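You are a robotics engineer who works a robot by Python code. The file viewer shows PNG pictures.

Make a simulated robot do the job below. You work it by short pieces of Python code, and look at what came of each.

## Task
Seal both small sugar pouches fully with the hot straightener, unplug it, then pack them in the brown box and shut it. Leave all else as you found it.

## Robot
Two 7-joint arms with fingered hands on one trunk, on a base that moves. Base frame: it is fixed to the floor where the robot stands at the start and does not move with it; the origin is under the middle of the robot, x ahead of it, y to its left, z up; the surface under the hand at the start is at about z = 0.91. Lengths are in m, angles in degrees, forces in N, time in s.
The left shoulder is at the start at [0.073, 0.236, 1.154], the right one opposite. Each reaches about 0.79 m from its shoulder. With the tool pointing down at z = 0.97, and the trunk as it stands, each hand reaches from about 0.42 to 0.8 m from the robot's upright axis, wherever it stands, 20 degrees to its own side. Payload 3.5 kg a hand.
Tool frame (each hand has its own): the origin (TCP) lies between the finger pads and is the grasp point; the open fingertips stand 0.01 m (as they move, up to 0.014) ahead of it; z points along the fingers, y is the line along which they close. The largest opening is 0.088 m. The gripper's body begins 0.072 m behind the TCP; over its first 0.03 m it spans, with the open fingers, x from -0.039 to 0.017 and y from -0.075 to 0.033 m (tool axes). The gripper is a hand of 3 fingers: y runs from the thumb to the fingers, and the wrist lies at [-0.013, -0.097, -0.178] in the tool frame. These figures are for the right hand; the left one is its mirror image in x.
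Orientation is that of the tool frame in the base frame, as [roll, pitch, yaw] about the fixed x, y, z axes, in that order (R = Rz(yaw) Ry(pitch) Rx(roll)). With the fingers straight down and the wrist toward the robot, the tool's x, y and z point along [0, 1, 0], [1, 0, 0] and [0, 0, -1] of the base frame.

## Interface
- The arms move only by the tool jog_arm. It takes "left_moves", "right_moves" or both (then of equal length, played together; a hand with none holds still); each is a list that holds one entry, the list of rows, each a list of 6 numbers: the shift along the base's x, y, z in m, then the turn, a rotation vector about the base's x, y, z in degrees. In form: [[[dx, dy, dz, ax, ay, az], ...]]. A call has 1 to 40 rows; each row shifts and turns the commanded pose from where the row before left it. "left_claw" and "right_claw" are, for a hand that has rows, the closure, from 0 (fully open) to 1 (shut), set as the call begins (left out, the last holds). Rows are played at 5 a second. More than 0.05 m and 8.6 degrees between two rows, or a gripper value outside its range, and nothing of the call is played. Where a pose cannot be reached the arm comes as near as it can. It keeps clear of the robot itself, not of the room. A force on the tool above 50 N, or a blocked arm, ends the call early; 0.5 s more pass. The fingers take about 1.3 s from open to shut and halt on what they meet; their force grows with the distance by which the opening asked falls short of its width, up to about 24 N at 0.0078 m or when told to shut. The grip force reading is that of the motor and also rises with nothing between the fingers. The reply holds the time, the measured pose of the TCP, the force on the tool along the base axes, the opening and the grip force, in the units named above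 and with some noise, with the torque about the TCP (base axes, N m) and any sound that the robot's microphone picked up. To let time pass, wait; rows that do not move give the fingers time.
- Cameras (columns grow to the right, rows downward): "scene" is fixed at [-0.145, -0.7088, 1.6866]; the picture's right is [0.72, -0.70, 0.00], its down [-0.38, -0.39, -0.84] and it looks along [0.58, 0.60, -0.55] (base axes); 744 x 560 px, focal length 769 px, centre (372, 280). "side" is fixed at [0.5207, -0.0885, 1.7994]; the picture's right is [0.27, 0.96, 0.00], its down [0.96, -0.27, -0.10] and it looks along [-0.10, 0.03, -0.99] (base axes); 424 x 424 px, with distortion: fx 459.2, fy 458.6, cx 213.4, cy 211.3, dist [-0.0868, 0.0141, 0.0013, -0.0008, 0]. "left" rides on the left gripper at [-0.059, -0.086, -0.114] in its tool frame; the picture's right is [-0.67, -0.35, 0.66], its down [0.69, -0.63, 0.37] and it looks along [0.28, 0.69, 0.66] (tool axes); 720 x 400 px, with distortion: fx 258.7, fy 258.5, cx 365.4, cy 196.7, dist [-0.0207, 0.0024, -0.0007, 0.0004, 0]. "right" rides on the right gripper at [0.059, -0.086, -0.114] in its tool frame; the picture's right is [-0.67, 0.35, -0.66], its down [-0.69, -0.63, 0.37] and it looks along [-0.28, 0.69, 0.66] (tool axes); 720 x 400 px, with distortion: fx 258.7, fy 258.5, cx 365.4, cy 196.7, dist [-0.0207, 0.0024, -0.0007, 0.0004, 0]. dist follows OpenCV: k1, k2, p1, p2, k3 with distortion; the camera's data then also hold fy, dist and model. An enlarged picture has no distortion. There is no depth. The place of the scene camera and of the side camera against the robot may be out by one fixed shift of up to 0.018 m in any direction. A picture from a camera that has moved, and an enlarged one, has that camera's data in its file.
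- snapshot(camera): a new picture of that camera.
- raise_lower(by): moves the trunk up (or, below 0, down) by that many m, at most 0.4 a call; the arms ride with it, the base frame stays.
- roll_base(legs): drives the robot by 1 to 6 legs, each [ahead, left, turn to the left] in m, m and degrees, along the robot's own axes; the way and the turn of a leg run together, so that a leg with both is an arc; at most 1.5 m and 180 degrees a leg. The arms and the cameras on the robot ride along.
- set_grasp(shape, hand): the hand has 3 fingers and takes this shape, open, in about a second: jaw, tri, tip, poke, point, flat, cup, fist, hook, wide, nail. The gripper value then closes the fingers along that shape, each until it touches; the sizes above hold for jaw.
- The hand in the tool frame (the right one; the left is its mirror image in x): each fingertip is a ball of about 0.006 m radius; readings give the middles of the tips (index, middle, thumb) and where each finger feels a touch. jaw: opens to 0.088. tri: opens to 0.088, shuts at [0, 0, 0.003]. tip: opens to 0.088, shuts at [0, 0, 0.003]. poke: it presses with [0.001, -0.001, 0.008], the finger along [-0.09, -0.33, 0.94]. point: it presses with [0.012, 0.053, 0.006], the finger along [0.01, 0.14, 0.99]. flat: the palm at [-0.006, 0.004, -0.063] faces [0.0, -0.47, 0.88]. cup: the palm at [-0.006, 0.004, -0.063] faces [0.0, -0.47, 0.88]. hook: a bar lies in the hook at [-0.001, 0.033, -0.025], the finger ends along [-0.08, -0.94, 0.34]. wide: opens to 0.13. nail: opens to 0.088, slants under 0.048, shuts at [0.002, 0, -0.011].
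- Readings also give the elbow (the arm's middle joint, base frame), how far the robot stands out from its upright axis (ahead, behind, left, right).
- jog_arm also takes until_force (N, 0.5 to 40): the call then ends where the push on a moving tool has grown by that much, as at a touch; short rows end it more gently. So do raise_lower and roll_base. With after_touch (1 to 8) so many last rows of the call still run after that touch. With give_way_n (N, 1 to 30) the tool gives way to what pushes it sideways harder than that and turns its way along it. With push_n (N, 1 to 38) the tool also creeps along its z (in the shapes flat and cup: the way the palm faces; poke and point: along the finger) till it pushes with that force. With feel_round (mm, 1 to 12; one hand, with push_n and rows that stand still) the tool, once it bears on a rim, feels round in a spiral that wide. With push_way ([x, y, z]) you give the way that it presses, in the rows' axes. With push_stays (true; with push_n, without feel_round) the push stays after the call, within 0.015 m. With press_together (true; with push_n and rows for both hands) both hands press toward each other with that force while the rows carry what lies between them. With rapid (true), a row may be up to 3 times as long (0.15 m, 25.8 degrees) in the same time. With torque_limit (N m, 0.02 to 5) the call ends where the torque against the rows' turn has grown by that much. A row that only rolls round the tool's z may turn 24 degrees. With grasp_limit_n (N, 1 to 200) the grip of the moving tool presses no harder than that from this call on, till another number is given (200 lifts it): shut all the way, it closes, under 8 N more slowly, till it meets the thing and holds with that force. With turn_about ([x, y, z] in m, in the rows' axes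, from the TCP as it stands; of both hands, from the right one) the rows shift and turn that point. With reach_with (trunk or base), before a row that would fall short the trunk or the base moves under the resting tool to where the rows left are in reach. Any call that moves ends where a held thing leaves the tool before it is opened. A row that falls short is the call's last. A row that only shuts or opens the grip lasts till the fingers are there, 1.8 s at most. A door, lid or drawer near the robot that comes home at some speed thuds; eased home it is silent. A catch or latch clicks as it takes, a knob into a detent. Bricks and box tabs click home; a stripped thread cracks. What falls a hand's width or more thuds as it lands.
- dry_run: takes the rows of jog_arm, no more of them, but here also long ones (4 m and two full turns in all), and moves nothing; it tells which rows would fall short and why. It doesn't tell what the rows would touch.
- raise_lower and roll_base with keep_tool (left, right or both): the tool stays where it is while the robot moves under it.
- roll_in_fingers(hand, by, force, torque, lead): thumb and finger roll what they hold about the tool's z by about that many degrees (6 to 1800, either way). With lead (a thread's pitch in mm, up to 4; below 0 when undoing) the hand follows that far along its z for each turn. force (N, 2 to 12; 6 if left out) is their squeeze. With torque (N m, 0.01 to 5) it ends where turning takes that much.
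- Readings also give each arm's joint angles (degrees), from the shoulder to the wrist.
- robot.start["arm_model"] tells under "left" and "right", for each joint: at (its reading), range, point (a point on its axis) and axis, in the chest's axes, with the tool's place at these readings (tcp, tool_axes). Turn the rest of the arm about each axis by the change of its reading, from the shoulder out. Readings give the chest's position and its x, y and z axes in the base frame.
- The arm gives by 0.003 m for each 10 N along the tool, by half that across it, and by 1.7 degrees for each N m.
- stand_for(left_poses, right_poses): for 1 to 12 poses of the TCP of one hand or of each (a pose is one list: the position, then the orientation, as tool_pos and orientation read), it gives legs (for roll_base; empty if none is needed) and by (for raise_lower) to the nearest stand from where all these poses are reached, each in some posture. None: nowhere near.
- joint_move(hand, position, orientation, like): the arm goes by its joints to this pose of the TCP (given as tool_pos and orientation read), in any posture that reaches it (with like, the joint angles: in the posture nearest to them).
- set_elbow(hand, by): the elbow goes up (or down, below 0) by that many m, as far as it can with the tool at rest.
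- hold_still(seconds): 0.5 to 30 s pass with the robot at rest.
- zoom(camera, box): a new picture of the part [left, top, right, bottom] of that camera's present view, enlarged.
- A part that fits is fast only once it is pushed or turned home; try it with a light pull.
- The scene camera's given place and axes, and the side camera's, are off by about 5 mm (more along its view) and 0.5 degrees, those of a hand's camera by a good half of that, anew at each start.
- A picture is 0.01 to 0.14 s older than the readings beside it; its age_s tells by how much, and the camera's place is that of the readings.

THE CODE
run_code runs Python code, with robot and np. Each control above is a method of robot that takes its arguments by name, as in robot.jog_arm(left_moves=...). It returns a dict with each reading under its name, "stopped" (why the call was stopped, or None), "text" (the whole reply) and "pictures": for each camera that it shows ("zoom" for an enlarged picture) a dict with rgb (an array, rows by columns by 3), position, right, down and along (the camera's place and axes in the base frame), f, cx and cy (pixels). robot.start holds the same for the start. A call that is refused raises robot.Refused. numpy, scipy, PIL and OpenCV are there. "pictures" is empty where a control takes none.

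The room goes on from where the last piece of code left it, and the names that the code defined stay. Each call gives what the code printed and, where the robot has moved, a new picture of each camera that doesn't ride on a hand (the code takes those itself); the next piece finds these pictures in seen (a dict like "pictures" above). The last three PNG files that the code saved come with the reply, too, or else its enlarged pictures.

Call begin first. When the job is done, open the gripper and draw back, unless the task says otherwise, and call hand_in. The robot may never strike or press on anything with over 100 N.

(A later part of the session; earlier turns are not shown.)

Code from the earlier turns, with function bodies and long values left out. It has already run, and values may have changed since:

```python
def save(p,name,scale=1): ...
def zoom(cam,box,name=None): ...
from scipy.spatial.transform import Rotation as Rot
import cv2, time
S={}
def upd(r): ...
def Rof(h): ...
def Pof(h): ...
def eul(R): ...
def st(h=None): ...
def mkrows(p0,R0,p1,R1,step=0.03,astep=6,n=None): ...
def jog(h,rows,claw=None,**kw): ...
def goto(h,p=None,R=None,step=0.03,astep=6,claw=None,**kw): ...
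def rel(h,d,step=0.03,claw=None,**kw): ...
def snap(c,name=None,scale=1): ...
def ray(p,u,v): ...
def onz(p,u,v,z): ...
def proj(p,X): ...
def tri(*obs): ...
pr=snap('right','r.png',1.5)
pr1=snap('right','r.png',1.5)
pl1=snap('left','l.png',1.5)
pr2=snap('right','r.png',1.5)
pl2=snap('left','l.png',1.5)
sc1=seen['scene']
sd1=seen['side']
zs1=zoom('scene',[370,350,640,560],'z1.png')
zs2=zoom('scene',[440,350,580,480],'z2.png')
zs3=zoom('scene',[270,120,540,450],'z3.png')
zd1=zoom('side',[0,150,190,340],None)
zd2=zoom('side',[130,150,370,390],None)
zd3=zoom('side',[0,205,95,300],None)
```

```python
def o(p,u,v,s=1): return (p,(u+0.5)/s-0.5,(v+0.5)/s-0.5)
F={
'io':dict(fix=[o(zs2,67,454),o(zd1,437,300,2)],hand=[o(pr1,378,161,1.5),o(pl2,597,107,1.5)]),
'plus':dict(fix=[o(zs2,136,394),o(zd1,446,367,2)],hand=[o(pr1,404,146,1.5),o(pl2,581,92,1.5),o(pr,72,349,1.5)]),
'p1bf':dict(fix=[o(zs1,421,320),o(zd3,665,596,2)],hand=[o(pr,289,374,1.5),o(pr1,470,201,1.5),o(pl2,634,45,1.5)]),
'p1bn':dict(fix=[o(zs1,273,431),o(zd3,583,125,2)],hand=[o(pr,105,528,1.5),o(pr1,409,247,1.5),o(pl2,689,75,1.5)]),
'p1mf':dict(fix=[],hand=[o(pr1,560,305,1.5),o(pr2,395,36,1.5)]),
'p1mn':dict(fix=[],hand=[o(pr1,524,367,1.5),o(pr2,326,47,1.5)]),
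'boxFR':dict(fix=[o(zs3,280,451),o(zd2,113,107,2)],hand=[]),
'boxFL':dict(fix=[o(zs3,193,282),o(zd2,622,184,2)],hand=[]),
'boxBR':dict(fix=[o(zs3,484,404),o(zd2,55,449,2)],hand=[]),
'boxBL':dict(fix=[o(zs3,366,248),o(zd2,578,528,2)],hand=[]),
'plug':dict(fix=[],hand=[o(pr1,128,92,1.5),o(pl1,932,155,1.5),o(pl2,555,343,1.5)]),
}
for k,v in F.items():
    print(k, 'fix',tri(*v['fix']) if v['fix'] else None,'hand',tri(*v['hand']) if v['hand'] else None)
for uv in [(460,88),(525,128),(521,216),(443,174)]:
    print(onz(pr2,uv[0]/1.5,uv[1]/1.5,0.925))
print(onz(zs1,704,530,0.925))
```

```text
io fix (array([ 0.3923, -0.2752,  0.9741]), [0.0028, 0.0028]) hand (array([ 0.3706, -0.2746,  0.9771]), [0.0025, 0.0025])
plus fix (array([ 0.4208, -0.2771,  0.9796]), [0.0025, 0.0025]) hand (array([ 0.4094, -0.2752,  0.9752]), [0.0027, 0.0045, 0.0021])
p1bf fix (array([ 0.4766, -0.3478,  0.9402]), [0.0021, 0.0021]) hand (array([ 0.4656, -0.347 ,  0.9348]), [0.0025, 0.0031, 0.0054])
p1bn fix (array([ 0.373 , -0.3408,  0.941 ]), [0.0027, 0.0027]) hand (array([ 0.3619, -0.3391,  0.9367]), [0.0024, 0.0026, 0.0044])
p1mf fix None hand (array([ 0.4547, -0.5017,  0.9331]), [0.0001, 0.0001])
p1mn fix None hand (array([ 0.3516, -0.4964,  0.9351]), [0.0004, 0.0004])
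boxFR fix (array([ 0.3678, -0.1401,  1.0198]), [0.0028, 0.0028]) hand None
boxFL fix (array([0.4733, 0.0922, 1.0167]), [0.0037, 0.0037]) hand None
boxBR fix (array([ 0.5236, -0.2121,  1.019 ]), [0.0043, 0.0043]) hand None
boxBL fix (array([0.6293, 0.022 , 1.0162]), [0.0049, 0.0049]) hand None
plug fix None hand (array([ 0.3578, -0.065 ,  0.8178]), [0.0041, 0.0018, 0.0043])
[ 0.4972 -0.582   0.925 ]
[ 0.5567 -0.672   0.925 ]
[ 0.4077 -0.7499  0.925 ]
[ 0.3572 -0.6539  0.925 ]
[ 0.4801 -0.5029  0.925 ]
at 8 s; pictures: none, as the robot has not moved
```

```python
AM=robot.start['arm_model']
from scipy.optimize import least_squares
def chest():
    return np.array(S['chest position']),np.array(S['chest axes']).T
def fk_c(h,q):
    m=AM[h]; R=np.eye(3); t=np.zeros(3); pts=[]
    for i in range(7):
        a=np.array(m['axis'][i]);a=a/np.linalg.norm(a); p=np.array(m['point'][i])
        pts.append(R@p+t)
        Ri=cv2.Rodrigues(a*np.radians(q[i]-m['at'][i]))[0]
        t=R@(p-Ri@p)+t; R=R@Ri
    Rt=np.array(m['tool_axes']).T
    u,_,vt=np.linalg.svd(Rt); Rt=u@vt
    return R@np.array(m['tcp'])+t, R@Rt, np.array(pts)
def fk(h,q,ch=None):
    c,C=ch or chest(); p,R,pts=fk_c(h,q)
    return C@p+c, C@R, pts@C.T+c
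for h in ['left','right']:
    p,R,pts=fk(h,S[h+'_joint angles']); print(p-Pof(h),Rot.from_matrix(R@Rof(h).T).as_rotvec(degrees=True)); print(pts)
def ik(h,p,R,q0,ch=None,w=0.002):
    rg=np.array(AM[h]['range']); lo=rg[:,0]+2; hi=rg[:,1]-2
    q0=np.clip(np.array(q0,float),lo+.1,hi-.1)
    def f(q):
        pp,RR,_=fk(h,q,ch)
        return np.r_[(pp-p)*100,cv2.Rodrigues(RR@R.T)[0].ravel()*30,(q-q0)*w]
    s=least_squares(f,q0,bounds=(lo,hi),max_nfev=60)
    e=f(s.x)
    return s.x,np.linalg.norm(e[:3])/100,np.degrees(np.linalg.norm(e[3:6])/30)
def Rdown(psi,tilt=0,side=0):
    # psi: heading of tool y; tilt>0: fingers lean toward tool +y ; side: about tool y
    R0=np.array([[0,1,0],[1,0,0],[0,0,-1]],float)
    return Rot.from_euler('z',psi,degrees=True).as_matrix()@R0@Rot.from_euler('x',-tilt,degrees=True).as_matrix()@Rot.from_euler('y',side,degrees=True).as_matrix()
print(Rdown(0,30))
def chest_at(x,y,hd=0,dz=0):
    c0=np.array([0.0133,0,1.1481+dz]); C0=np.array(robot.start['chest axes']).T
    Rz=Rot.from_euler('z',hd,degrees=True).as_matrix()
    return Rz@c0+np.array([x,y,0]),Rz@C0
def ikall(h,p,R,ch=None,n=14,seed=0):
    rng=np.random.default_rng(seed); rg=np.array(AM[h]['range']); out=[]
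    for i in range(n):
        q0=np.r_[np.array(AM[h]['at'][:4])+rng.normal(0,20,4),rng.uniform(rg[4:,0]*.8,rg[4:,1]*.8)]
        q,ep,er=ik(h,p,R,q0,ch)
        if ep<0.002 and er<1: out.append(q)
    return out
t=time.time()
for psi in range(-180,181,30):
    s=ikall('right',np.array([0.42,-0.40,0.94]),Rdown(psi),chest_at(-0.05,-0.3,0,0.05),n=8)
    print(psi,len(s),[np.round(x).astype(int).tolist() for x in s[:3]])
print(time.time()-t)
```

```text
[-0.0032  0.0015  0.0026] [-0.0882 -0.0685 -0.1939]
[[-0.3167 -0.1795  1.1441]
 [-0.296  -0.1162  1.155 ]
 [-0.2333 -0.0518  1.1462]
 [-0.0664  0.0795  1.1335]
 [-0.0075  0.0086  1.1602]
 [ 0.0608 -0.1649  1.2156]
 [ 0.0939 -0.1646  1.1717]]
[-0.0044  0.001   0.0037] [-0.1451 -0.1647  0.0375]
[[-0.3154 -0.5255  1.1436]
 [-0.2955 -0.5892  1.1525]
 [-0.2942 -0.6752  1.1805]
 [-0.2634 -0.8728  1.2532]
 [-0.1717 -0.8576  1.2768]
 [ 0.0013 -0.7732  1.3035]
 [ 0.0345 -0.7729  1.2596]]
[[ 0.     0.866  0.5  ]
 [ 1.     0.     0.   ]
 [ 0.     0.5   -0.866]]
-180 8 [[112, 26, -129, 65, -53, 101, 0], [78, 29, -63, 65, -135, 147, -4], [83, 31, -71, 66, 162, -137, -75]]
-150 7 [[117, 18, -135, 66, -61, 104, -24], [87, 27, -78, 67, -138, 150, -32], [92, 29, -87, 68, 162, -137, -100]]
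-120 7 [[123, 13, -139, 75, -67, 94, -39], [93, 27, -88, 76, -141, 145, -51], [103, 26, -103, 76, 153, -126, -131]]
-90 8 [[128, 15, -136, 88, -81, 82, -44], [96, 30, -92, 89, -148, 137, -64], [106, 29, -105, 89, 135, -119, -151]]
-60 8 [[37, -18, -12, 101, 54, 162, 166], [96, 35, -93, 103, -156, 127, -76], [103, 35, -101, 103, 113, -116, -170]]
-30 8 [[37, 3, -25, 113, 88, 162, 160], [94, 43, -94, 115, -162, 110, -88], [116, 37, -119, 115, -140, 83, -65]]
0 7 [[91, 53, -94, 121, -162, 86, -103], [97, 52, -100, 121, -159, 82, -98], [134, 28, -145, 120, 51, -43, 159]]
30 8 [[88, 61, -92, 120, 61, -58, 84], [78, 60, -80, 120, -151, 65, -136], [85, 61, -88, 120, -150, 60, -130]]
60 8 [[105, 60, -114, 112, 85, -21, 26], [97, 62, -104, 112, -109, 28, -170], [97, 62, -104, 112, -108, 28, -170]]
90 8 [[105, 56, -115, 99, -43, 34, 104], [120, 46, -139, 99, -160, -30, -97], [123, 42, -145, 99, -144, -32, -108]]
120 8 [[111, 44, -126, 85, -27, 59, 56], [116, 40, -136, 85, -162, -58, -102], [120, 35, -145, 85, -149, -60, -110]]
150 8 [[110, 35, -126, 73, -40, 84, 28], [115, 31, -135, 72, -162, -83, -111], [116, 30, -139, 72, -158, -83, -113]]
180 8 [[112, 26, -129, 65, -53, 101, 0], [78, 29, -62, 65, -137, 148, -5], [83, 31, -71, 66, 162, -137, -75]]
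16.089725971221924
at 8 s; pictures: none, as the robot has not moved
```

```python
for uv,p in [((0,333),zd1),((710,192),zd1),((830,5),zd2)]:
    print('edge',onz(p,uv[0]/2,uv[1]/2,0.915))
r=rel('left',[-0.10,0.0,0.08]); print(r['text'].split('right_elbow')[1])
r=rel('right',[0.0,0.10,0.0]); print(r['text'].split('right_elbow')[1])
r=upd(robot.roll_base(legs=[[0.27,-0.08,0]])); st(); print(S['robot x, y, heading'])
pr3=snap('right','r.png',1.5)
pl3=snap('left','l.png',1.5)
```

```text
edge [ 0.3434 -0.4767  0.915 ]
edge [ 0.3673 -0.1568  0.915 ]
edge [0.3985 0.2624 0.915 ]
: [-0.2611, -0.8678, 1.2551]
left joints allow a turn about the tool's z of: [110.0, -90.0]
trunk travel left (down, up): [-0.225, 0.23]
robot x, y, heading: [-0.3676, -0.3505, 0.2]
stands out: [0.532, 0.247, 0.523, 0.593]
chest position: [-0.3519, -0.3523, 1.1473]
chest axes: [[0.9898, 0.0037, -0.1422], [-0.0037, 1.0, 0.0006], [0.1422, -0.0001, 0.9898]]
: [-0.1973, -0.8628, 1.2284]
right joints allow a turn about the tool's z of: [330.0, -10.0]
trunk travel left (down, up): [-0.225, 0.23]
robot x, y, heading: [-0.3676, -0.3505, 0.2]
stands out: [0.533, 0.247, 0.524, 0.583]
chest position: [-0.3516, -0.352, 1.1473]
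chest axes: [[0.9898, 0.0037, -0.1424], [-0.0037, 1.0, 0.0005], [0.1424, 0.0001, 0.9898]]
left pos [0.3377, -0.2551, 1.1149] ori [-179.7, 0.0, 90.3] F [-0.2, -0.5, 0.1] T [0.01, 0.02, -0.02] gap 0.0876 gf 0.1 j [89.2, 73.1, -46.3, 131.7, 118.4, -119.0, 117.1] elb [0.1782, 0.027, 1.2196]
right pos [0.3824, -0.7373, 1.122] ori [-179.7, 0.0, 90.3] F [-0.1, -0.1, 0.2] T [0.01, -0.01, 0.01] gap 0.0877 gf 0.1 j [75.6, 95.2, -41.5, 120.2, -123.1, 93.3, -159.1] elb [0.08, -0.943, 1.2284]
t 14.8 stopped None
[-0.0897, -0.4289, 0.1]
at 15 s; pictures: scene, side, r.png, l.png
```

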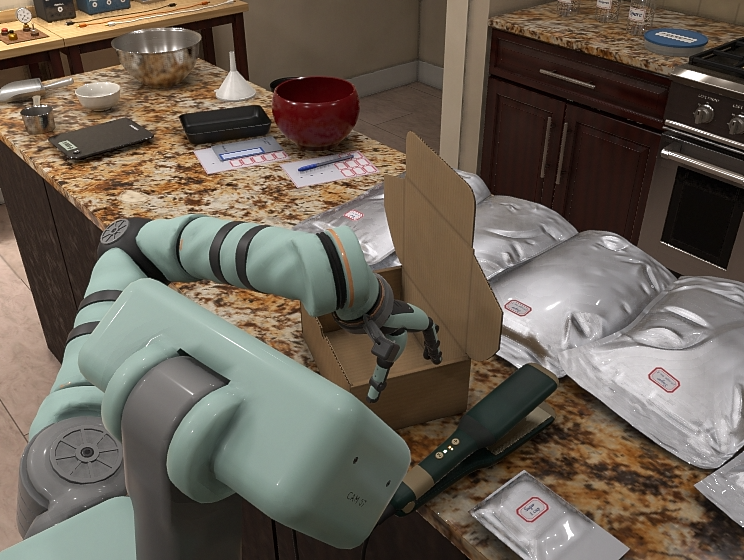

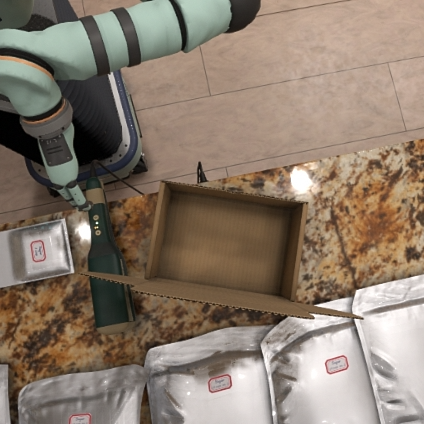

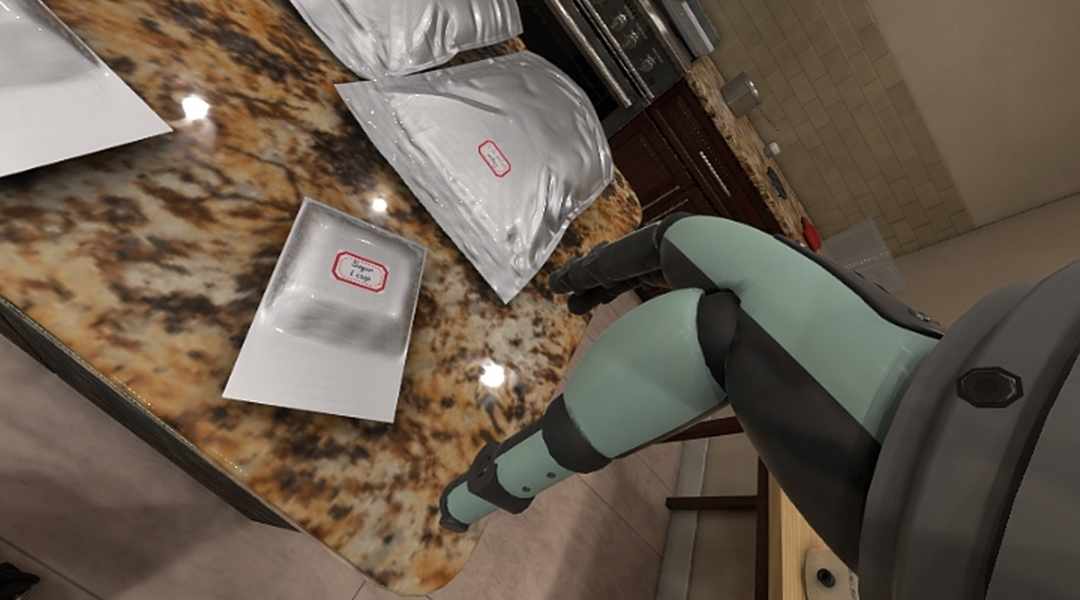

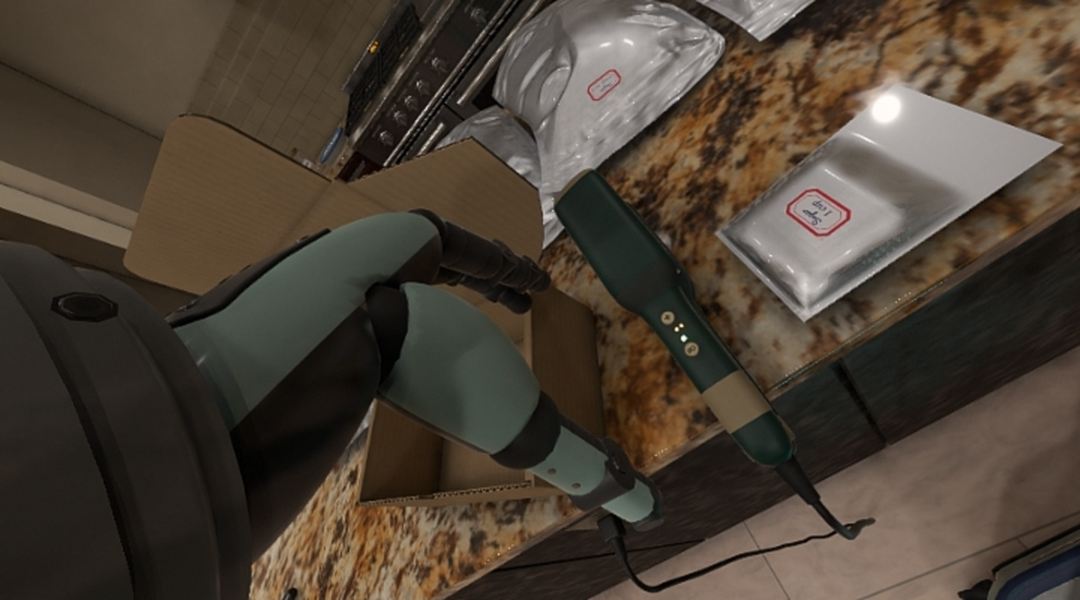

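```python
def dry(h,poses,p0=None,R0=None):
    p0=Pof(h) if p0 is None else p0; R0=Rof(h) if R0 is None else R0
    rows=[]
    for p,R in poses:
        rows+=mkrows(p0,R0,np.array(p),R,step=0.1,astep=15); p0,R0=np.array(p),R
    r=robot.dry_run(**{h+'_moves':[rows]}); print(len(rows),r['text']); return r
dry('right',[([0.42,-0.60,1.08],Rdown(0)),([0.42,-0.52,1.04],Rdown(90))])
dry('right',[([0.42,-0.60,1.08],Rdown(0)),([0.42,-0.42,1.04],Rdown(-90)),([0.42,-0.40,1.0],Rdown(-184))])
```

```text
8 right hand would fall short: row 6, 7, 8 (row 6: joint 7 at its end (1 is at the shoulder); short by 0.017 m and 17.0 degrees; another posture of the arm reaches the last pose; with reach_with the robot looks for a place from which the rows are in reach)
right fingertips at the last pose, as now bent (base frame): [[0.412, -0.471, 1.039], [0.426, -0.47, 1.038], [0.417, -0.57, 1.04]]
15 right hand would fall short: row 11, 12, 13, 14, 15 (row 11: the arm would meet the robot's body; short by 0.006 m and 13.0 degrees; the last pose is in reach with the trunk moved by -0.05 m; with reach_with the robot looks for a place from which the rows are in reach)
right fingertips at the last pose, as now bent (base frame): [[0.368, -0.401, 0.999], [0.368, -0.387, 0.998], [0.467, -0.403, 1.0]]
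at 15 s; pictures: scene, side
```

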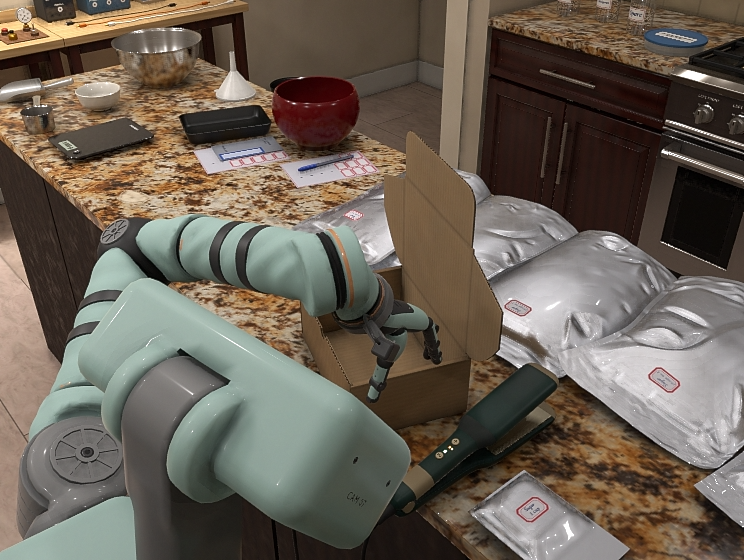

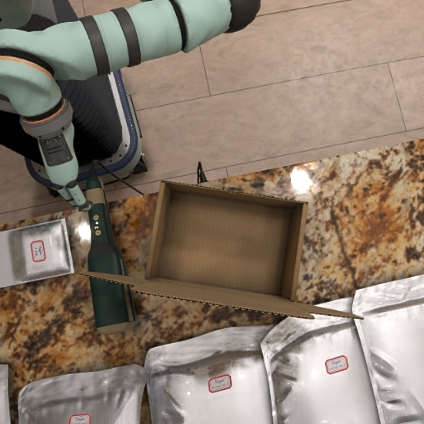

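```python
def info(r):
    t=r['text'].split('\n'); print('\n'.join(l for l in t if not any(l.startswith(k) for k in ['left_','right_','clock','chest','trunk','stands','robot x'])))
r=goto('right',[0.50,-0.56,1.06],Rdown(20)); info(r)
r=goto('right',[0.54,-0.49,1.0],Rdown(45)); info(r); st('right')
pr4=snap('right','r.png',1.5)
print(proj(pr4,[0.52,-0.30,0.94]))
```

```text
right joints allow a turn about the tool's z of: [140.0, -10.0]
right hand out of reach, approached as far as the arm can: row 4 (row 4: joint 7 at its end (1 is at the shoulder); short by 0.017 m and 4.0 degrees)
right joints allow a turn about the tool's z of: [130.0, 0.0]
right pos [0.5231, -0.5157, 1.0239] ori [179.9, 0.0, 125.9] F [-0.6, -1.0, -0.5] T [0.02, -0.02, 0.02] gap 0.0878 gf 0.0 j [108.6, 51.9, -98.6, 83.9, -94.1, 46.7, -171.8] elb [0.2451, -0.7791, 1.2613]
t 19.0 stopped None
[223.5854  50.1351]
at 19 s; pictures: scene, side, r.png
```

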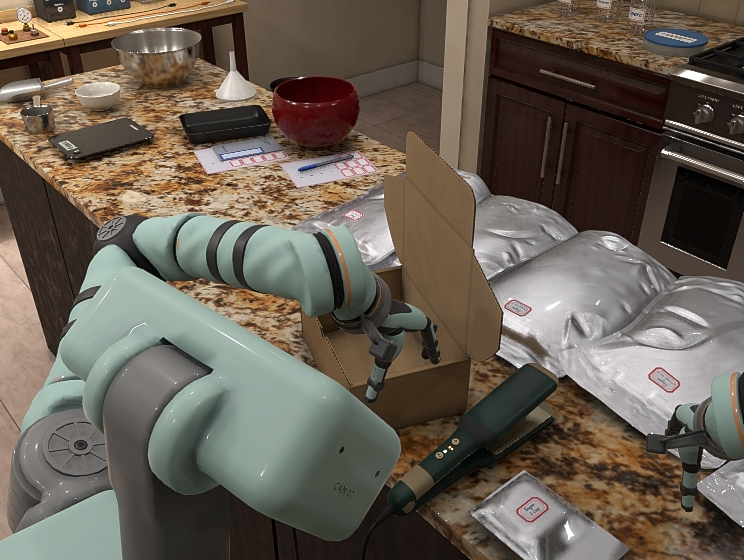

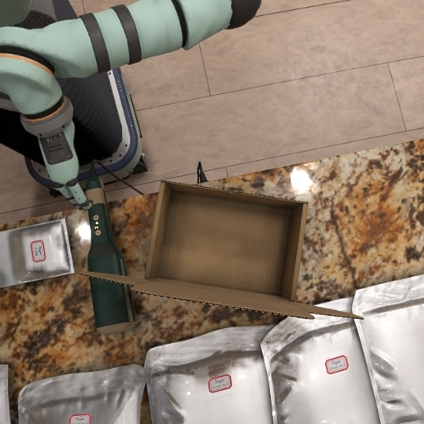

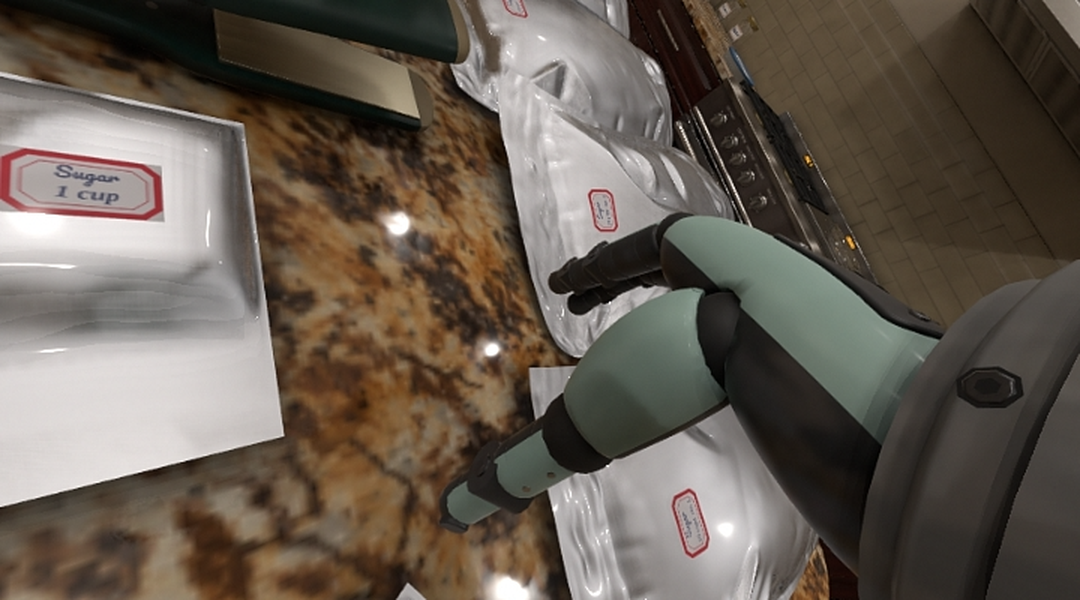

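```python
za=zoom('right',[100,0,340,133],'z1.png')
r=goto('right',[0.42,-0.46,1.05],Rdown(30)); info(r); st('right')
pr5=snap('right','r.png',1.5)
c=proj(pr5,[0.52,-0.29,0.95]); print(c)
zb=zoom('right',[int(c[0]-120),max(0,int(c[1]-66)),int(c[0]+120),max(0,int(c[1]-66))+133],'z2.png')
```

```text
right joints allow a turn about the tool's z of: [350.0, -20.0]
right pos [0.4205, -0.4608, 1.0482] ori [180.0, 0.0, 119.9] F [-0.1, -0.7, 0.8] T [0.0, -0.01, 0.0] gap 0.0878 gf 0.1 j [119.7, 53.7, -100.3, 108.5, -114.4, 54.9, -135.1] elb [0.2272, -0.7704, 1.3104]
t 20.9 stopped None
[300.7888 103.0887]
at 21 s; pictures: scene, side, z1.png, r.png, z2.png
```

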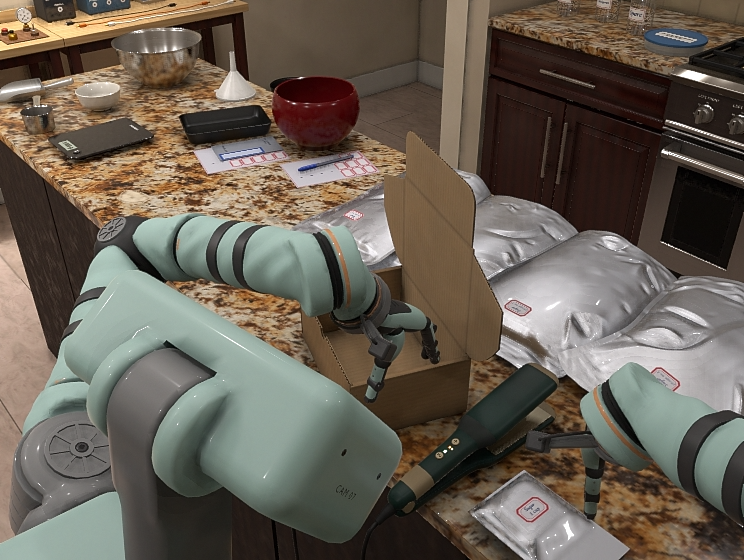

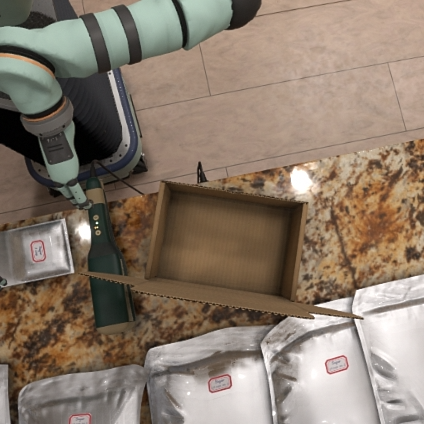

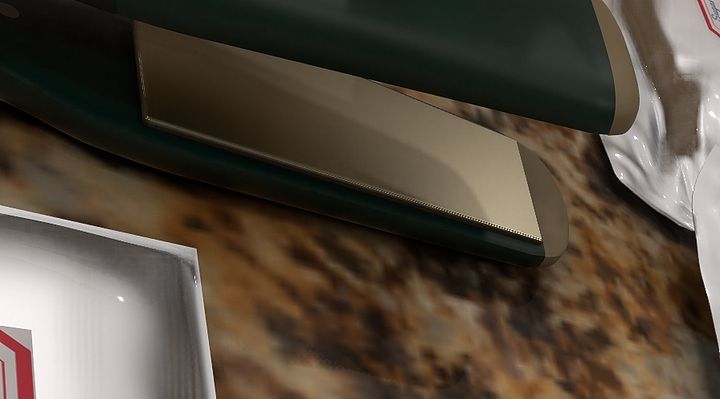

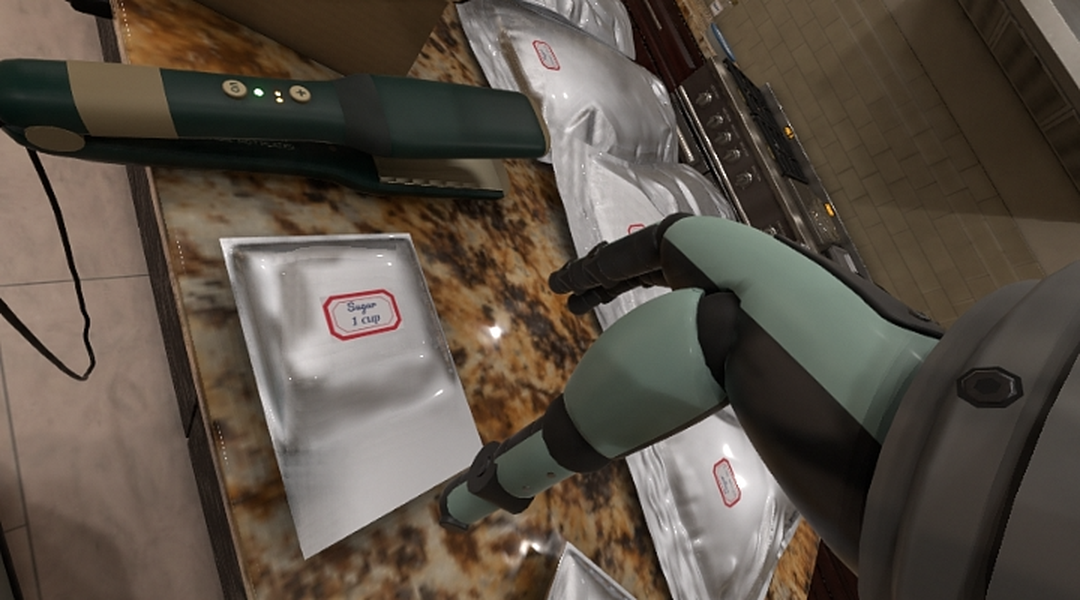

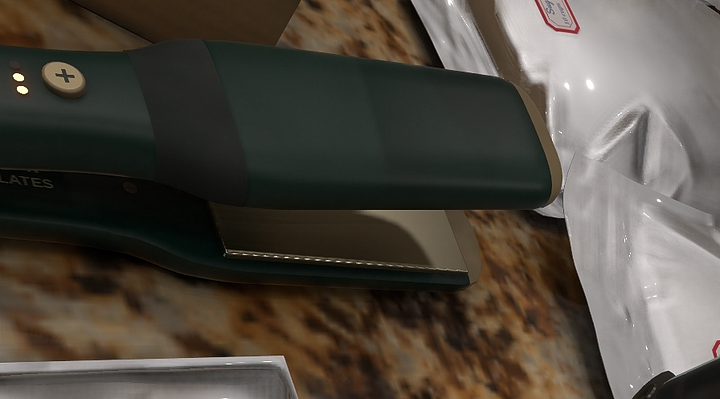

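```python
def projv(p,X):
    d=np.asarray(X,float)-np.array(p['position'])
    x,y,z=d@np.array(p['right']),d@np.array(p['down']),d@np.array(p['along'])
    zz=np.where(z>1e-3,z,np.nan); x=x/zz;y=y/zz
    if p.get('dist') is not None:
        k1,k2,p1,p2,k3=p['dist']; r2=x*x+y*y; f=1+k1*r2+k2*r2*r2+k3*r2**3
        f=np.where(r2<4,f,np.nan)
        x,y=x*f+2*p1*x*y+p2*(r2+2*x*x), y*f+p1*(r2+2*y*y)+2*p2*x*y
    return np.stack([p['cx']+p['f']*x,p['cy']+p.get('fy',p['f'])*y],-1)
def ortho(p,z,x0,x1,y0,y1,res=0.001):
    # picture: up = +x, left = +y
    xs=np.arange(x1,x0,-res); ys=np.arange(y1,y0,-res)
    X=np.stack(list(np.meshgrid(xs,ys,indexing='ij'))+[np.full((len(xs),len(ys)),z)],-1)
    uv=np.nan_to_num(projv(p,X),nan=-10).astype('float32')
    return cv2.remap(np.asarray(p['rgb']).astype('uint8'),uv[...,0],uv[...,1],cv2.INTER_CUBIC)
views=[('scene',sc1),('side',sd1),('scene',zs1),('scene',zs3),('side',zd1),('side',zd2)]+[('right',p) for p in [pr,pr1,pr2,pr3,pr4,pr5]]+[('left',p) for p in [pl1,pl2,pl3]]
X0,X1,Y0,Y1=0.33,0.75,-0.9,0.45
Z0=0.912
O=[cv2.cvtColor(ortho(p,Z0,X0,X1,Y0,Y1),cv2.COLOR_RGB2GRAY) for c,p in views]
Ob=[cv2.GaussianBlur(a,(0,0),1.2).astype('float32') for a in O]
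matches=[];H=18;Sr=26
for i in range(len(views)):
  for j in range(i+1,len(views)):
    mm=[]
    for r_ in range(H+Sr,O[0].shape[0]-H-Sr,16):
      for c_ in range(H+Sr,O[0].shape[1]-H-Sr,16):
        T=Ob[i][r_-H:r_+H+1,c_-H:c_+H+1]
        if O[i][r_-H:r_+H+1,c_-H:c_+H+1].min()==0 or T.std()<12 or O[j][r_,c_]==0: continue
        W=Ob[j][r_-H-Sr:r_+H+Sr+1,c_-H-Sr:c_+H+Sr+1]
        m=cv2.matchTemplate(W,T,cv2.TM_CCOEFF_NORMED); _,mx,_,(a,b)=cv2.minMaxLoc(m)
        if mx<0.88 or a in(0,2*Sr) or b in(0,2*Sr): continue
        cxx=m[b,a-1]-2*mx+m[b,a+1]; cyy=m[b-1,a]-2*mx+m[b+1,a]
        if max(cxx,cyy)>-0.02: continue
        da=0.5*(m[b,a-1]-m[b,a+1])/cxx; db=0.5*(m[b-1,a]-m[b+1,a])/cyy
        A=np.array([X1-r_*.001,Y1-c_*.001,Z0]); B=np.array([X1-(r_+b+db-Sr)*.001,Y1-(c_+a+da-Sr)*.001,Z0])
        mm.append((A,B))
    if len(mm)>=5:
        D=np.array([b-a for a,b in mm]); md=np.median(D,0); ok=np.linalg.norm(D-md,axis=1)<0.005
        if ok.sum()>=5:
            print(i,j,views[i][0],views[j][0],ok.sum(),md[:2])
            for (A,B),k in zip(mm,ok):
                if k: matches.append((i,j,projv(views[i][1],A),projv(views[j][1],B)))
print(len(matches))
```

```text
0 1 scene side 230 [-0.0117 -0.0019]
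0 2 scene scene 165 [-0.0001 -0.0007]
0 3 scene scene 388 [-0.0001 -0.0008]
0 4 scene side 48 [-0.0104 -0.0027]
0 5 scene side 44 [-0.0112 -0.0017]
0 6 scene right 86 [-0.0164  0.0017]
0 7 scene right 89 [-0.0179  0.0034]
0 8 scene right 32 [-0.0155  0.0037]
0 9 scene right 57 [-0.0149  0.0056]
0 10 scene right 94 [-0.018 -0.   ]
0 11 scene right 80 [-0.0179 -0.0004]
0 12 scene left 84 [-0.0175 -0.0032]
0 13 scene left 28 [-0.0177 -0.0054]
0 14 scene left 135 [-0.0154  0.    ]
1 2 side scene 57 [0.011  0.0022]
1 3 side scene 128 [0.0117 0.0009]
1 4 side side 131 [0.0006 0.0003]
1 5 side side 203 [0.0005 0.0002]
1 6 side right 76 [-0.0053  0.0044]
1 7 side right 69 [-0.0068  0.0063]
1 8 side right 19 [-0.0043  0.0066]
1 9 side right 39 [-0.0038  0.0085]
1 10 side right 65 [-0.0068  0.0028]
1 11 side right 63 [-0.0067  0.0022]
1 12 side left 83 [-0.0054 -0.0012]
1 13 side left 27 [-0.0069 -0.0026]
1 14 side left 94 [-0.0047 -0.0017]
2 3 scene scene 52 [0.0001 0.0003]
2 4 scene side 39 [-0.0103 -0.002 ]
2 5 scene side 6 [-0.0109 -0.0014]
2 6 scene right 51 [-0.0162  0.0022]
2 7 scene right 57 [-0.0177  0.004 ]
2 9 scene right 16 [-0.0148  0.0065]
2 10 scene right 49 [-0.0178  0.0011]
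2 11 scene right 57 [-0.0177  0.0005]
2 13 scene left 22 [-0.0177 -0.0048]
2 14 scene left 65 [-0.0158 -0.0041]
3 5 scene side 44 [-0.0111 -0.0009]
3 6 scene right 5 [-0.0168  0.003 ]
3 7 scene right 12 [-0.0177  0.004 ]
3 10 scene right 13 [-0.0178  0.0013]
3 11 scene right 18 [-0.0176  0.0006]
3 12 scene left 83 [-0.0173 -0.0026]
3 14 scene left 124 [-0.0141  0.0043]
4 5 side side 28 [-0.0001 -0.0001]
4 6 side right 42 [-0.006   0.0041]
4 7 side right 35 [-0.0074  0.0058]
4 8 side right 6 [-0.0047  0.0063]
4 9 side right 16 [-0.0045  0.0084]
4 10 side right 28 [-0.0076  0.0022]
4 11 side right 28 [-0.0073  0.0018]
4 13 side left 24 [-0.0064 -0.0029]
4 14 side left 50 [-0.0055 -0.0022]
5 11 side right 5 [-0.0062  0.0045]
5 12 side left 71 [-0.006  -0.0014]
5 13 side left 6 [-0.0074 -0.003 ]
5 14 side left 21 [-0.0032  0.0044]
6 7 right right 81 [-0.0016  0.0018]
6 8 right right 48 [-0.0008  0.0005]
6 9 right right 63 [0.0013 0.0038]
6 10 right right 72 [-0.0016 -0.0018]
6 11 right right 57 [-0.0014 -0.0023]
6 13 right left 20 [-0.0017 -0.0072]
6 14 right left 92 [ 0.0003 -0.0065]
7 8 right right 35 [ 0.0013 -0.0011]
7 9 right right 41 [0.0031 0.0019]
7 10 right right 64 [ 0.0001 -0.0034]
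7 11 right right 62 [ 0.0001 -0.0038]
7 13 right left 39 [ 0.0001 -0.0087]
7 14 right left 111 [ 0.0019 -0.0082]
8 9 right right 121 [0.0006 0.0006]
8 10 right right 36 [-0.0024 -0.0043]
8 11 right right 11 [-0.0025 -0.0048]
8 14 right left 50 [-0.001  -0.0087]
9 10 right right 58 [-0.0028 -0.0057]
9 11 right right 23 [-0.003  -0.0066]
9 14 right left 74 [-0.0013 -0.0103]
10 11 right right 68 [ 0.0002 -0.0009]
10 13 right left 12 [-0.     -0.0062]
10 14 right left 91 [ 0.0019 -0.0048]
11 13 right left 19 [-0.0003 -0.0051]
11 14 right left 65 [ 0.0019 -0.0042]
12 14 left left 47 [0.0027 0.0051]
13 14 left left 26 [0.0012 0.0017]
5173
at 21 s; pictures: none, as the robot has not moved
```

```python
cams=['scene','side','right','left']
def corr(p,par):
    B=np.array([p['right'],p['down'],p['along']]).T
    u,_,vt=np.linalg.svd(B);B=u@vt
    q=dict(p); q['position']=np.array(p['position'])+B@par[3:6]
    B2=B@cv2.Rodrigues(np.array(par[:3],float))[0]
    q['right'],q['down'],q['along']=B2.T
    return q
def normxy(p,uv):
    uv=np.asarray(uv,float).reshape(-1,2)
    K=np.array([[p['f'],0,p['cx']],[0,p.get('fy',p['f']),p['cy']],[0,0,1]])
    return cv2.undistortPoints(uv.reshape(-1,1,2),K,np.array(p['dist']) if p.get('dist') is not None else None).reshape(-1,2)
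rng=np.random.default_rng(0)
from collections import defaultdict
G=defaultdict(list)
for i,j,a,b in matches:
    if views[i][0]==views[j][0] and views[i][0] in('scene','side'): continue
    G[(i,j)].append((a,b))
GG={}
for (i,j),l in G.items():
    idx=rng.permutation(len(l))[:25]
    GG[(i,j)]=(normxy(views[i][1],np.array([l[k][0] for k in idx])+0.5),normxy(views[j][1],np.array([l[k][1] for k in idx])+0.5))
def hit(q,n,z):
    d=n[:,:1]*q['right']+n[:,1:]*q['down']+q['along']
    return q['position']+d*((z-q['position'][2])/d[:,2:3])
hv=[k for k,(c,p) in enumerate(views) if c in('left','right')]
def resid(x):
    cp={c:x[6*k:6*k+6] for k,c in enumerate(cams)}; z=x[24]
    Q=[corr(p,cp[c]+(x[25+6*hv.index(k):31+6*hv.index(k)] if k in hv else 0)) for k,(c,p) in enumerate(views)]
    out=[]
    for (i,j),(a,b) in GG.items():
        out.append(((hit(Q[i],a,z)-hit(Q[j],b,z))[:,:2]/0.0015).ravel())
    for c in cams:
        s=[0.009]*3+[0.012]*3 if c in('scene','side') else [0.005]*3+[0.003]*3
        out.append(cp[c]/np.array(s))
    out.append(x[25:]/np.tile([0.002]*3+[0.0005]*3,len(hv)))
    return np.concatenate(out)
x0=np.zeros(25+6*len(hv)); x0[24]=0.912
sol=least_squares(resid,x0,loss='soft_l1',x_scale=0.003)
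CAL={c:sol.x[6*k:6*k+6] for k,c in enumerate(cams)}; ZC=sol.x[24]
for c in cams: print(c,np.degrees(CAL[c][:3]),CAL[c][3:])
print(ZC,np.sqrt(np.mean(resid(sol.x)**2)),np.median(np.abs(resid(sol.x)))*1.5)
print(np.degrees(sol.x[25:].reshape(-1,6)[:,:3]),sol.x[25:].reshape(-1,6)[:,3:])
J=sol.jac; print(np.sqrt(np.diag(np.linalg.inv(J.T@J)))[:25])
```

```text
scene [-0.0002 -0.2685  0.0172] [-0.0044  0.0042 -0.012 ]
side [-0.1229  0.0876 -0.0692] [-0.0027 -0.0064 -0.0011]
right [-0.07    0.2453 -0.1555] [ 0.0021 -0.0006  0.0029]
left [ 0.1529 -0.1287 -0.2225] [-0.0024  0.0001  0.0027]
0.9135760403597293 0.17672543987365155 0.09734504302427725
[[-0.0029 -0.0444 -0.0065]
 [ 0.0315  0.035   0.057 ]
 [ 0.0436  0.0243 -0.0135]
 [-0.0658  0.0312 -0.0532]
 [-0.0338  0.002  -0.0004]
 [ 0.0104 -0.0184 -0.0044]
 [ 0.0439  0.0065  0.0032]
 [ 0.0244 -0.1191  0.0215]
 [-0.0467  0.0662 -0.059 ]] [[-0.0002 -0.0001 -0.0004]
 [ 0.0005 -0.      0.0001]
 [ 0.0003 -0.     -0.0003]
 [-0.0001  0.0002  0.0006]
 [ 0.0001  0.0002 -0.0002]
 [-0.0004 -0.0004  0.0003]
 [-0.     -0.0003 -0.    ]
 [-0.0001  0.0002  0.    ]
 [ 0.0001  0.0001  0.0001]]
[0.001  0.0015 0.0009 0.0018 0.0026 0.0024 0.0034 0.0021 0.0014 0.0022
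 0.0032 0.0031 0.0013 0.0013 0.0013 0.002  0.0015 0.0021 0.0016 0.0018
 0.0016 0.002  0.0014 0.0022 0.0029]
at 21 s; pictures: none, as the robot has not moved
```

```python
def C(p,cam): return corr(p,CAL[cam])
def oo(p,cam,u,v,s=1): return (C(p,cam),(u+0.5)/s,(v+0.5)/s)
R_,L_,SC,SD='right','left','scene','side'
F={
'io':[oo(zs2,SC,67,454),oo(zd1,SD,437,300,2),oo(pr5,R_,234,88,1.5),oo(pl3,L_,691,349,1.5)],
'plus':[oo(zs2,SC,136,394),oo(zd1,SD,446,367,2),oo(zb,R_,64,76),oo(pl3,L_,667,317,1.5)],
'plate_near_R':[oo(zs2,SC,311,451),oo(za,R_,146,118),oo(zb,R_,225,251)],
'plate_far_R':[oo(zs2,SC,551,284),oo(za,R_,542,238),oo(zb,R_,467,270)],
'p1bf':[oo(zs1,SC,421,320),oo(zd3,SD,665,596,2),oo(za,R_,197,248),oo(zb,R_,284,356),oo(pl3,L_,715,233,1.5)],
'p1bn':[oo(zs1,SC,273,431),oo(zd3,SD,583,125,2),oo(pr5,R_,219,238,1.5),oo(pl3,L_,806,321,1.5)],
'p1mf':[oo(zs1,SC,704,530),oo(pr4,R_,283,436,1.5),oo(pr3,R_,173,130,1.5),oo(pl3,L_,903,81,1.5)],
'p1mn':[oo(pr5,R_,305,559,1.5),oo(pl3,L_,1062,144,1.5),oo(pr2,R_,326,47,1.5),oo(pr1,R_,524,367,1.5)],
'p1label_mouth_far':[oo(zd3,SD,300,512,2),oo(pr4,R_,164,222,1.5)],
'p1label_bot_far':[oo(zd3,SD,419,489,2),oo(pr4,R_,161,165,1.5),oo(za,R_,31,329)],
'p2bL':[oo(pr3,R_,305,197,1.5),oo(pr2,R_,460,88,1.5),oo(pr5,R_,567,541,1.5),oo(pr4,R_,408,583,1.5)],
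'p2bR':[oo(pr3,R_,427,247,1.5),oo(pr2,R_,525,128,1.5),oo(pr,R_,620,522,1.5)],
'p2mR':[oo(pr3,R_,392,422,1.5),oo(pr2,R_,521,216,1.5),oo(pr1,R_,671,465,1.5)],
'p2mL':[oo(pr3,R_,222,397,1.5),oo(pr2,R_,443,174,1.5)],
'boxFR':[oo(zs3,SC,280,451),oo(zd2,SD,113,107,2),oo(pl3,L_,563,494,1.5)],
'boxFL':[oo(zs3,SC,193,282),oo(zd2,SD,622,184,2),oo(pl3,L_,359,505,1.5)],
'boxBR':[oo(zs3,SC,484,404),oo(zd2,SD,55,449,2)],
'boxBL':[oo(zs3,SC,366,248),oo(zd2,SD,578,528,2)],
'flapRtip':[oo(zs3,SC,539,325),oo(zd1,SD,358,546,2),oo(pl3,L_,472,138,1.5)],
'flapRroot':[oo(zs3,SC,488,218),oo(zd1,SD,606,599,2),oo(pl3,L_,349,182,1.5)],
'flapLtip':[oo(zs3,SC,337,93),oo(zd2,SD,821,591,2)],
'plug':[oo(pr1,R_,128,92,1.5),oo(pl1,L_,932,155,1.5),oo(pl2,L_,555,343,1.5)],
}
PT={}
for k,v in F.items():
    PT[k],e=tri(*v); print(k,PT[k],e)
print('plate far L',onz(C(za,R_),517.5,140.5,PT['plate_far_R'][2]))
print('plate len',np.linalg.norm(PT['plate_far_R']-PT['plate_near_R']),'pouch w',np.linalg.norm(PT['p1bf']-PT['p1bn']),np.linalg.norm(PT['p1mf']-PT['p1mn']),'len',np.linalg.norm(PT['p1mf']-PT['p1bf']))
```

```text
io [ 0.3858 -0.2746  0.9687] [0.0001, 0.0003, 0.0003, 0.0005]
plus [ 0.4145 -0.2765  0.9745] [0.0003, 0.0001, 0.0002, 0.0005]
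plate_near_R [ 0.4666 -0.3051  0.9337] [0.0003, 0.0001, 0.0004]
plate_far_R [ 0.5813 -0.3139  0.9349] [0.0006, 0.0006, 0.0001]
p1bf [ 0.4707 -0.348   0.9352] [0.0008, 0.0001, 0.0006, 0.0007, 0.0003]
p1bn [ 0.3658 -0.3412  0.9354] [0.0003, 0.0005, 0.0002, 0.0007]
p1mf [ 0.4574 -0.5081  0.9382] [0.0003, 0.0017, 0.0011, 0.0025]
p1mn [ 0.3554 -0.5011  0.9345] [0.0003, 0.0005, 0.0001, 0.0003]
p1label_mouth_far [ 0.4333 -0.4146  0.9503] [0.0001, 0.0001]
p1label_bot_far [ 0.4353 -0.3887  0.9507] [0.0, 0.0001, 0.0001]
p2bL [ 0.493  -0.5878  0.9325] [0.0022, 0.0024, 0.0019, 0.0005]
p2bR [ 0.5395 -0.6785  0.9377] [0.0005, 0.0008, 0.0006]
p2mR [ 0.3979 -0.7524  0.9352] [0.0002, 0.0007, 0.0005]
p2mL [ 0.3498 -0.6595  0.9349] [0.0002, 0.0002]
boxFR [ 0.3566 -0.1413  1.0047] [0.0107, 0.0028, 0.0124]
boxFL [0.4665 0.0966 1.0104] [0.0009, 0.0008, 0.0009]
boxBR [ 0.5179 -0.211   1.0144] [0.0017, 0.0017]
boxBL [0.6239 0.0255 1.0116] [0.0019, 0.0019]
flapRtip [ 0.4842 -0.2797  1.1449] [0.0009, 0.0004, 0.0008]
flapRroot [ 0.5226 -0.1997  1.1796] [0.0043, 0.0011, 0.004]
flapLtip [0.6554 0.0956 1.1427] [0.0, 0.0]
plug [ 0.3635 -0.0645  0.8137] [0.0016, 0.0013, 0.0009]
plate far L [ 0.5855 -0.2659  0.9349]
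plate len 0.1150972825484798 pouch w 0.10513543410069953 0.10229275206056256 len 0.16067861455147606
at 21 s; pictures: none, as the robot has not moved
```

```python
r=goto('right',[0.42,-0.56,1.10],Rdown(20)); info(r)
r=upd(robot.set_grasp(shape='wide',hand='right')); print(S['right_finger_gap'],S['right_fingertips'])
for cl in [0.1,0.2,0.3,0.4,0.0]:
    r=jog('right',[[0]*6]*2,claw=cl); print(cl,S['right_finger_gap'],S['right_fingertips'],S['right_grip_force'])
def chain(h,poses,q0,ch=None,verbose=True):
    q=np.array(q0,float); out=[]
    for p,R in poses:
        q,ep,er=ik(h,np.array(p),R,q,ch); out.append(q)
        if verbose:
            _,_,pts=fk(h,q,ch); print(np.round(p,3),np.round(eul(R)).astype(int),np.round(q).astype(int),round(ep,4),round(er,1),'elb',np.round(pts[3],2))
    return out
for hd,bx,by in [(0,-0.09,-0.43),(20,-0.09,-0.43)]:
    print(hd)
    chain('right',[([0.45,-0.44,0.935],Rdown(a)) for a in range(-4,177,20)],[90,55,-80,115,60,-80,90],chest_at(bx,by,hd,0.0))
```

```text
right joints allow a turn about the tool's z of: [330.0, -10.0]
0.1287 [[0.005, 0.0684, -0.011], [-0.0091, 0.0696, -0.0099], [-0.0013, -0.0694, -0.0118]]
0.1 0.1184 [[0.0052, 0.0639, -0.0073], [-0.0087, 0.0642, -0.0045], [0.0001, -0.0648, -0.0083]] 0.1
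0.2 0.105 [[0.0045, 0.0568, -0.0016], [-0.0087, 0.0576, -0.001], [-0.0003, -0.0584, -0.0029]] 0.2
0.3 0.0898 [[0.0049, 0.0467, 0.0036], [-0.0088, 0.0518, 0.0032], [0.0003, -0.0511, -0.0002]] 0.1
0.4 0.0787 [[0.0051, 0.0453, 0.0046], [-0.0092, 0.0447, 0.0034], [0.0001, -0.0444, 0.0025]] 0.1
0.0 0.1301 [[0.005, 0.0702, -0.0134], [-0.0091, 0.0712, -0.0109], [0.0003, -0.0708, -0.0132]] 0.1
0
[ 0.45  -0.44   0.935] [180   0  86] [ 94  35 -83  97  81 -94 120] 0.0 0.0 elb [ 0.28 -0.72  1.16]
[ 0.45  -0.44   0.935] [-180    0  106] [ 90  40 -79  99  75 -79  94] 0.0 0.0 elb [ 0.27 -0.75  1.15]
[ 0.45  -0.44   0.935] [180   0 126] [ 87  43 -76  98  79 -65  63] 0.0 0.0 elb [ 0.26 -0.77  1.14]
[ 0.45  -0.44   0.935] [-180    0  146] [ 83  43 -70  92  93 -61  28] 0.0 0.0 elb [ 0.26 -0.78  1.12]
[ 0.45  -0.44   0.935] [180   0 166] [ 79  39 -62  83 111 -68  -3] 0.0 0.0 elb [ 0.26 -0.76  1.1 ]
[ 0.45  -0.44   0.935] [-180    0 -174] [ 79  34 -57  71 126 -83 -26] 0.0 0.0 elb [ 0.27 -0.74  1.09]
[ 0.45  -0.44   0.935] [-180    0 -154] [  82   26  -56   57  138 -101  -42] 0.0 0.0 elb [ 0.28 -0.7   1.1 ]
[ 0.45  -0.44   0.935] [-180    0 -134] [  87   17  -55   38  148 -122  -55] 0.0 0.0 elb [ 0.28 -0.64  1.11]
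[ 0.45  -0.44   0.935] [-180    0 -114] [  96    5  -61   11  160 -142  -71] 0.0049 0.6 elb [ 0.27 -0.56  1.14]
[ 0.45  -0.44   0.935] [-180    0  -94] [  97    2  -57   11  162 -158  -75] 0.016 1.9 elb [ 0.26 -0.55  1.14]
20
[ 0.45  -0.44   0.935] [180   0  86] [ 91  64 -88 119  83 -98 136] 0.0 0.0 elb [ 0.34 -0.72  1.19]
[ 0.45  -0.44   0.935] [-180    0  106] [ 88  70 -85 121  73 -80 109] 0.0 0.0 elb [ 0.33 -0.75  1.19]
[ 0.45  -0.44   0.935] [180   0 126] [ 85  74 -83 120  73 -62  79] 0.0 0.0 elb [ 0.32 -0.78  1.19]
[ 0.45  -0.44   0.935] [-180    0  146] [ 83  77 -81 115  85 -48  43] 0.0 0.0 elb [ 0.31 -0.79  1.19]
[ 0.45  -0.44   0.935] [180   0 166] [ 77  75 -73 107 109 -49   3] 0.0 0.0 elb [ 0.31 -0.79  1.17]
[ 0.45  -0.44   0.935] [-180    0 -174] [ 73  70 -66  98 129 -63 -25] 0.0 0.0 elb [ 0.32 -0.78  1.15]
[ 0.45  -0.44   0.935] [-180    0 -154] [ 73  64 -64  88 142 -80 -42] 0.0 0.0 elb [ 0.33 -0.75  1.13]
[ 0.45  -0.44   0.935] [-180    0 -134] [ 76  58 -64  79 153 -98 -54] 0.0 0.0 elb [ 0.34 -0.72  1.13]
[ 0.45  -0.44   0.935] [-180    0 -114] [  81   52  -69   70  162 -115  -64] 0.0 0.0 elb [ 0.35 -0.68  1.13]
[ 0.45  -0.44   0.935] [-180    0  -94] [  76   45  -57   67  162 -138  -62] 0.0076 2.4 elb [ 0.35 -0.66  1.1 ]
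at 29 s; pictures: scene, side
```

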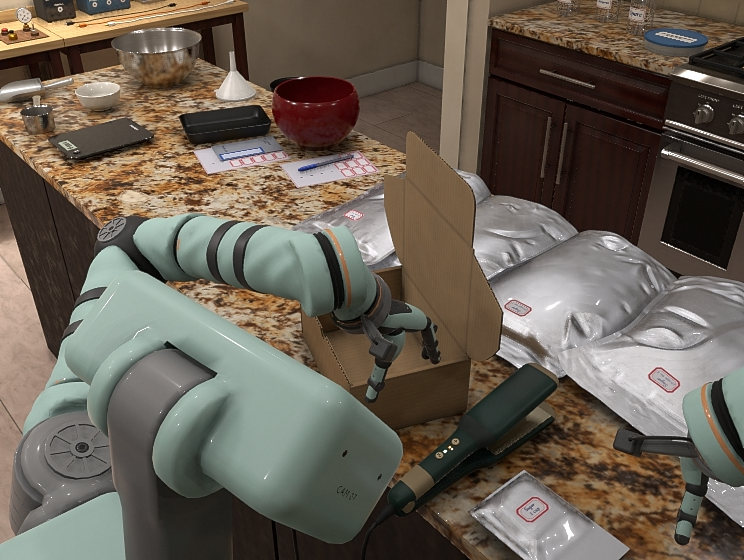

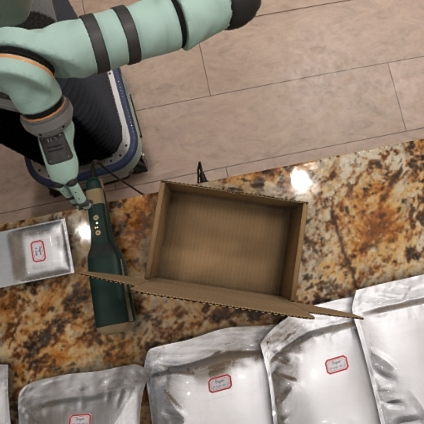

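```python
def tips(h):
    return np.array(S[h+'_fingertips'])@Rof(h).T+Pof(h)
def hold(s=0.6): return upd(robot.hold_still(seconds=s))
r=goto('right',[0.53,-0.50,1.0],Rdown(-4),claw=1.0); info(r)
r=goto('right',[0.53,-0.50,0.94]); hold(0.6); st('right')
r=rel('right',[0,0,-0.03],step=0.002,until_force=2.5); st('right'); print(tips('right'))
hold(0.6); st('right'); print(tips('right')[:,2]-0.006)
r=rel('right',[0,0,0.09]); st('right')
```

```text
right joints allow a turn about the tool's z of: [80.0, -40.0]
right pos [0.5316, -0.5041, 0.9397] ori [179.8, 0.4, 86.6] F [0.6, 0.5, -0.8] T [-0.02, 0.0, 0.01] gap 0.0265 gf 0.1 j [109.5, 39.4, -107.4, 84.2, -127.9, 62.2, -111.4] elb [0.2716, -0.7199, 1.2388]
t 33.0 stopped None
STOPPED: stopped in row 13 (right hand): the force on the tool changed by as much as was asked; the commanded pose now lies on the row's line, as far along as the tool got
right pos [0.5297, -0.5021, 0.9187] ori [179.8, 0.4, 86.6] F [0.0, 0.3, 1.9] T [0.01, 0.03, -0.02] gap 0.0001 gf 24.1 j [107.4, 38.0, -108.0, 83.5, -130.1, 61.1, -108.9] elb [0.2731, -0.7172, 1.2234]
t 36.6 stopped stopped in row 13 (right hand): the force on the tool changed by as much as was asked; the commanded pose now lies on the row's line, as far along as the tool got
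[[ 0.5279 -0.497   0.9163]
 [ 0.5286 -0.5129  0.917 ]
 [ 0.5328 -0.5039  0.9199]]
right pos [0.5296, -0.5022, 0.9186] ori [179.8, 0.4, 86.6] F [1.3, 0.0, 2.1] T [0.0, -0.01, -0.01] gap 0.0001 gf 24.6 j [107.4, 38.0, -108.0, 83.5, -130.1, 61.1, -109.0] elb [0.2731, -0.7172, 1.2234]
t 37.2 stopped None
[0.9102 0.9109 0.9138]
right pos [0.5295, -0.5007, 1.0083] ori [179.8, 0.4, 86.6] F [-0.2, -0.3, -0.1] T [0.03, 0.02, -0.01] gap 0.0001 gf 24.1 j [116.4, 42.3, -105.8, 85.1, -120.9, 66.5, -118.9] elb [0.2581, -0.7194, 1.275]
t 38.1 stopped None
at 38 s; pictures: scene, side
```

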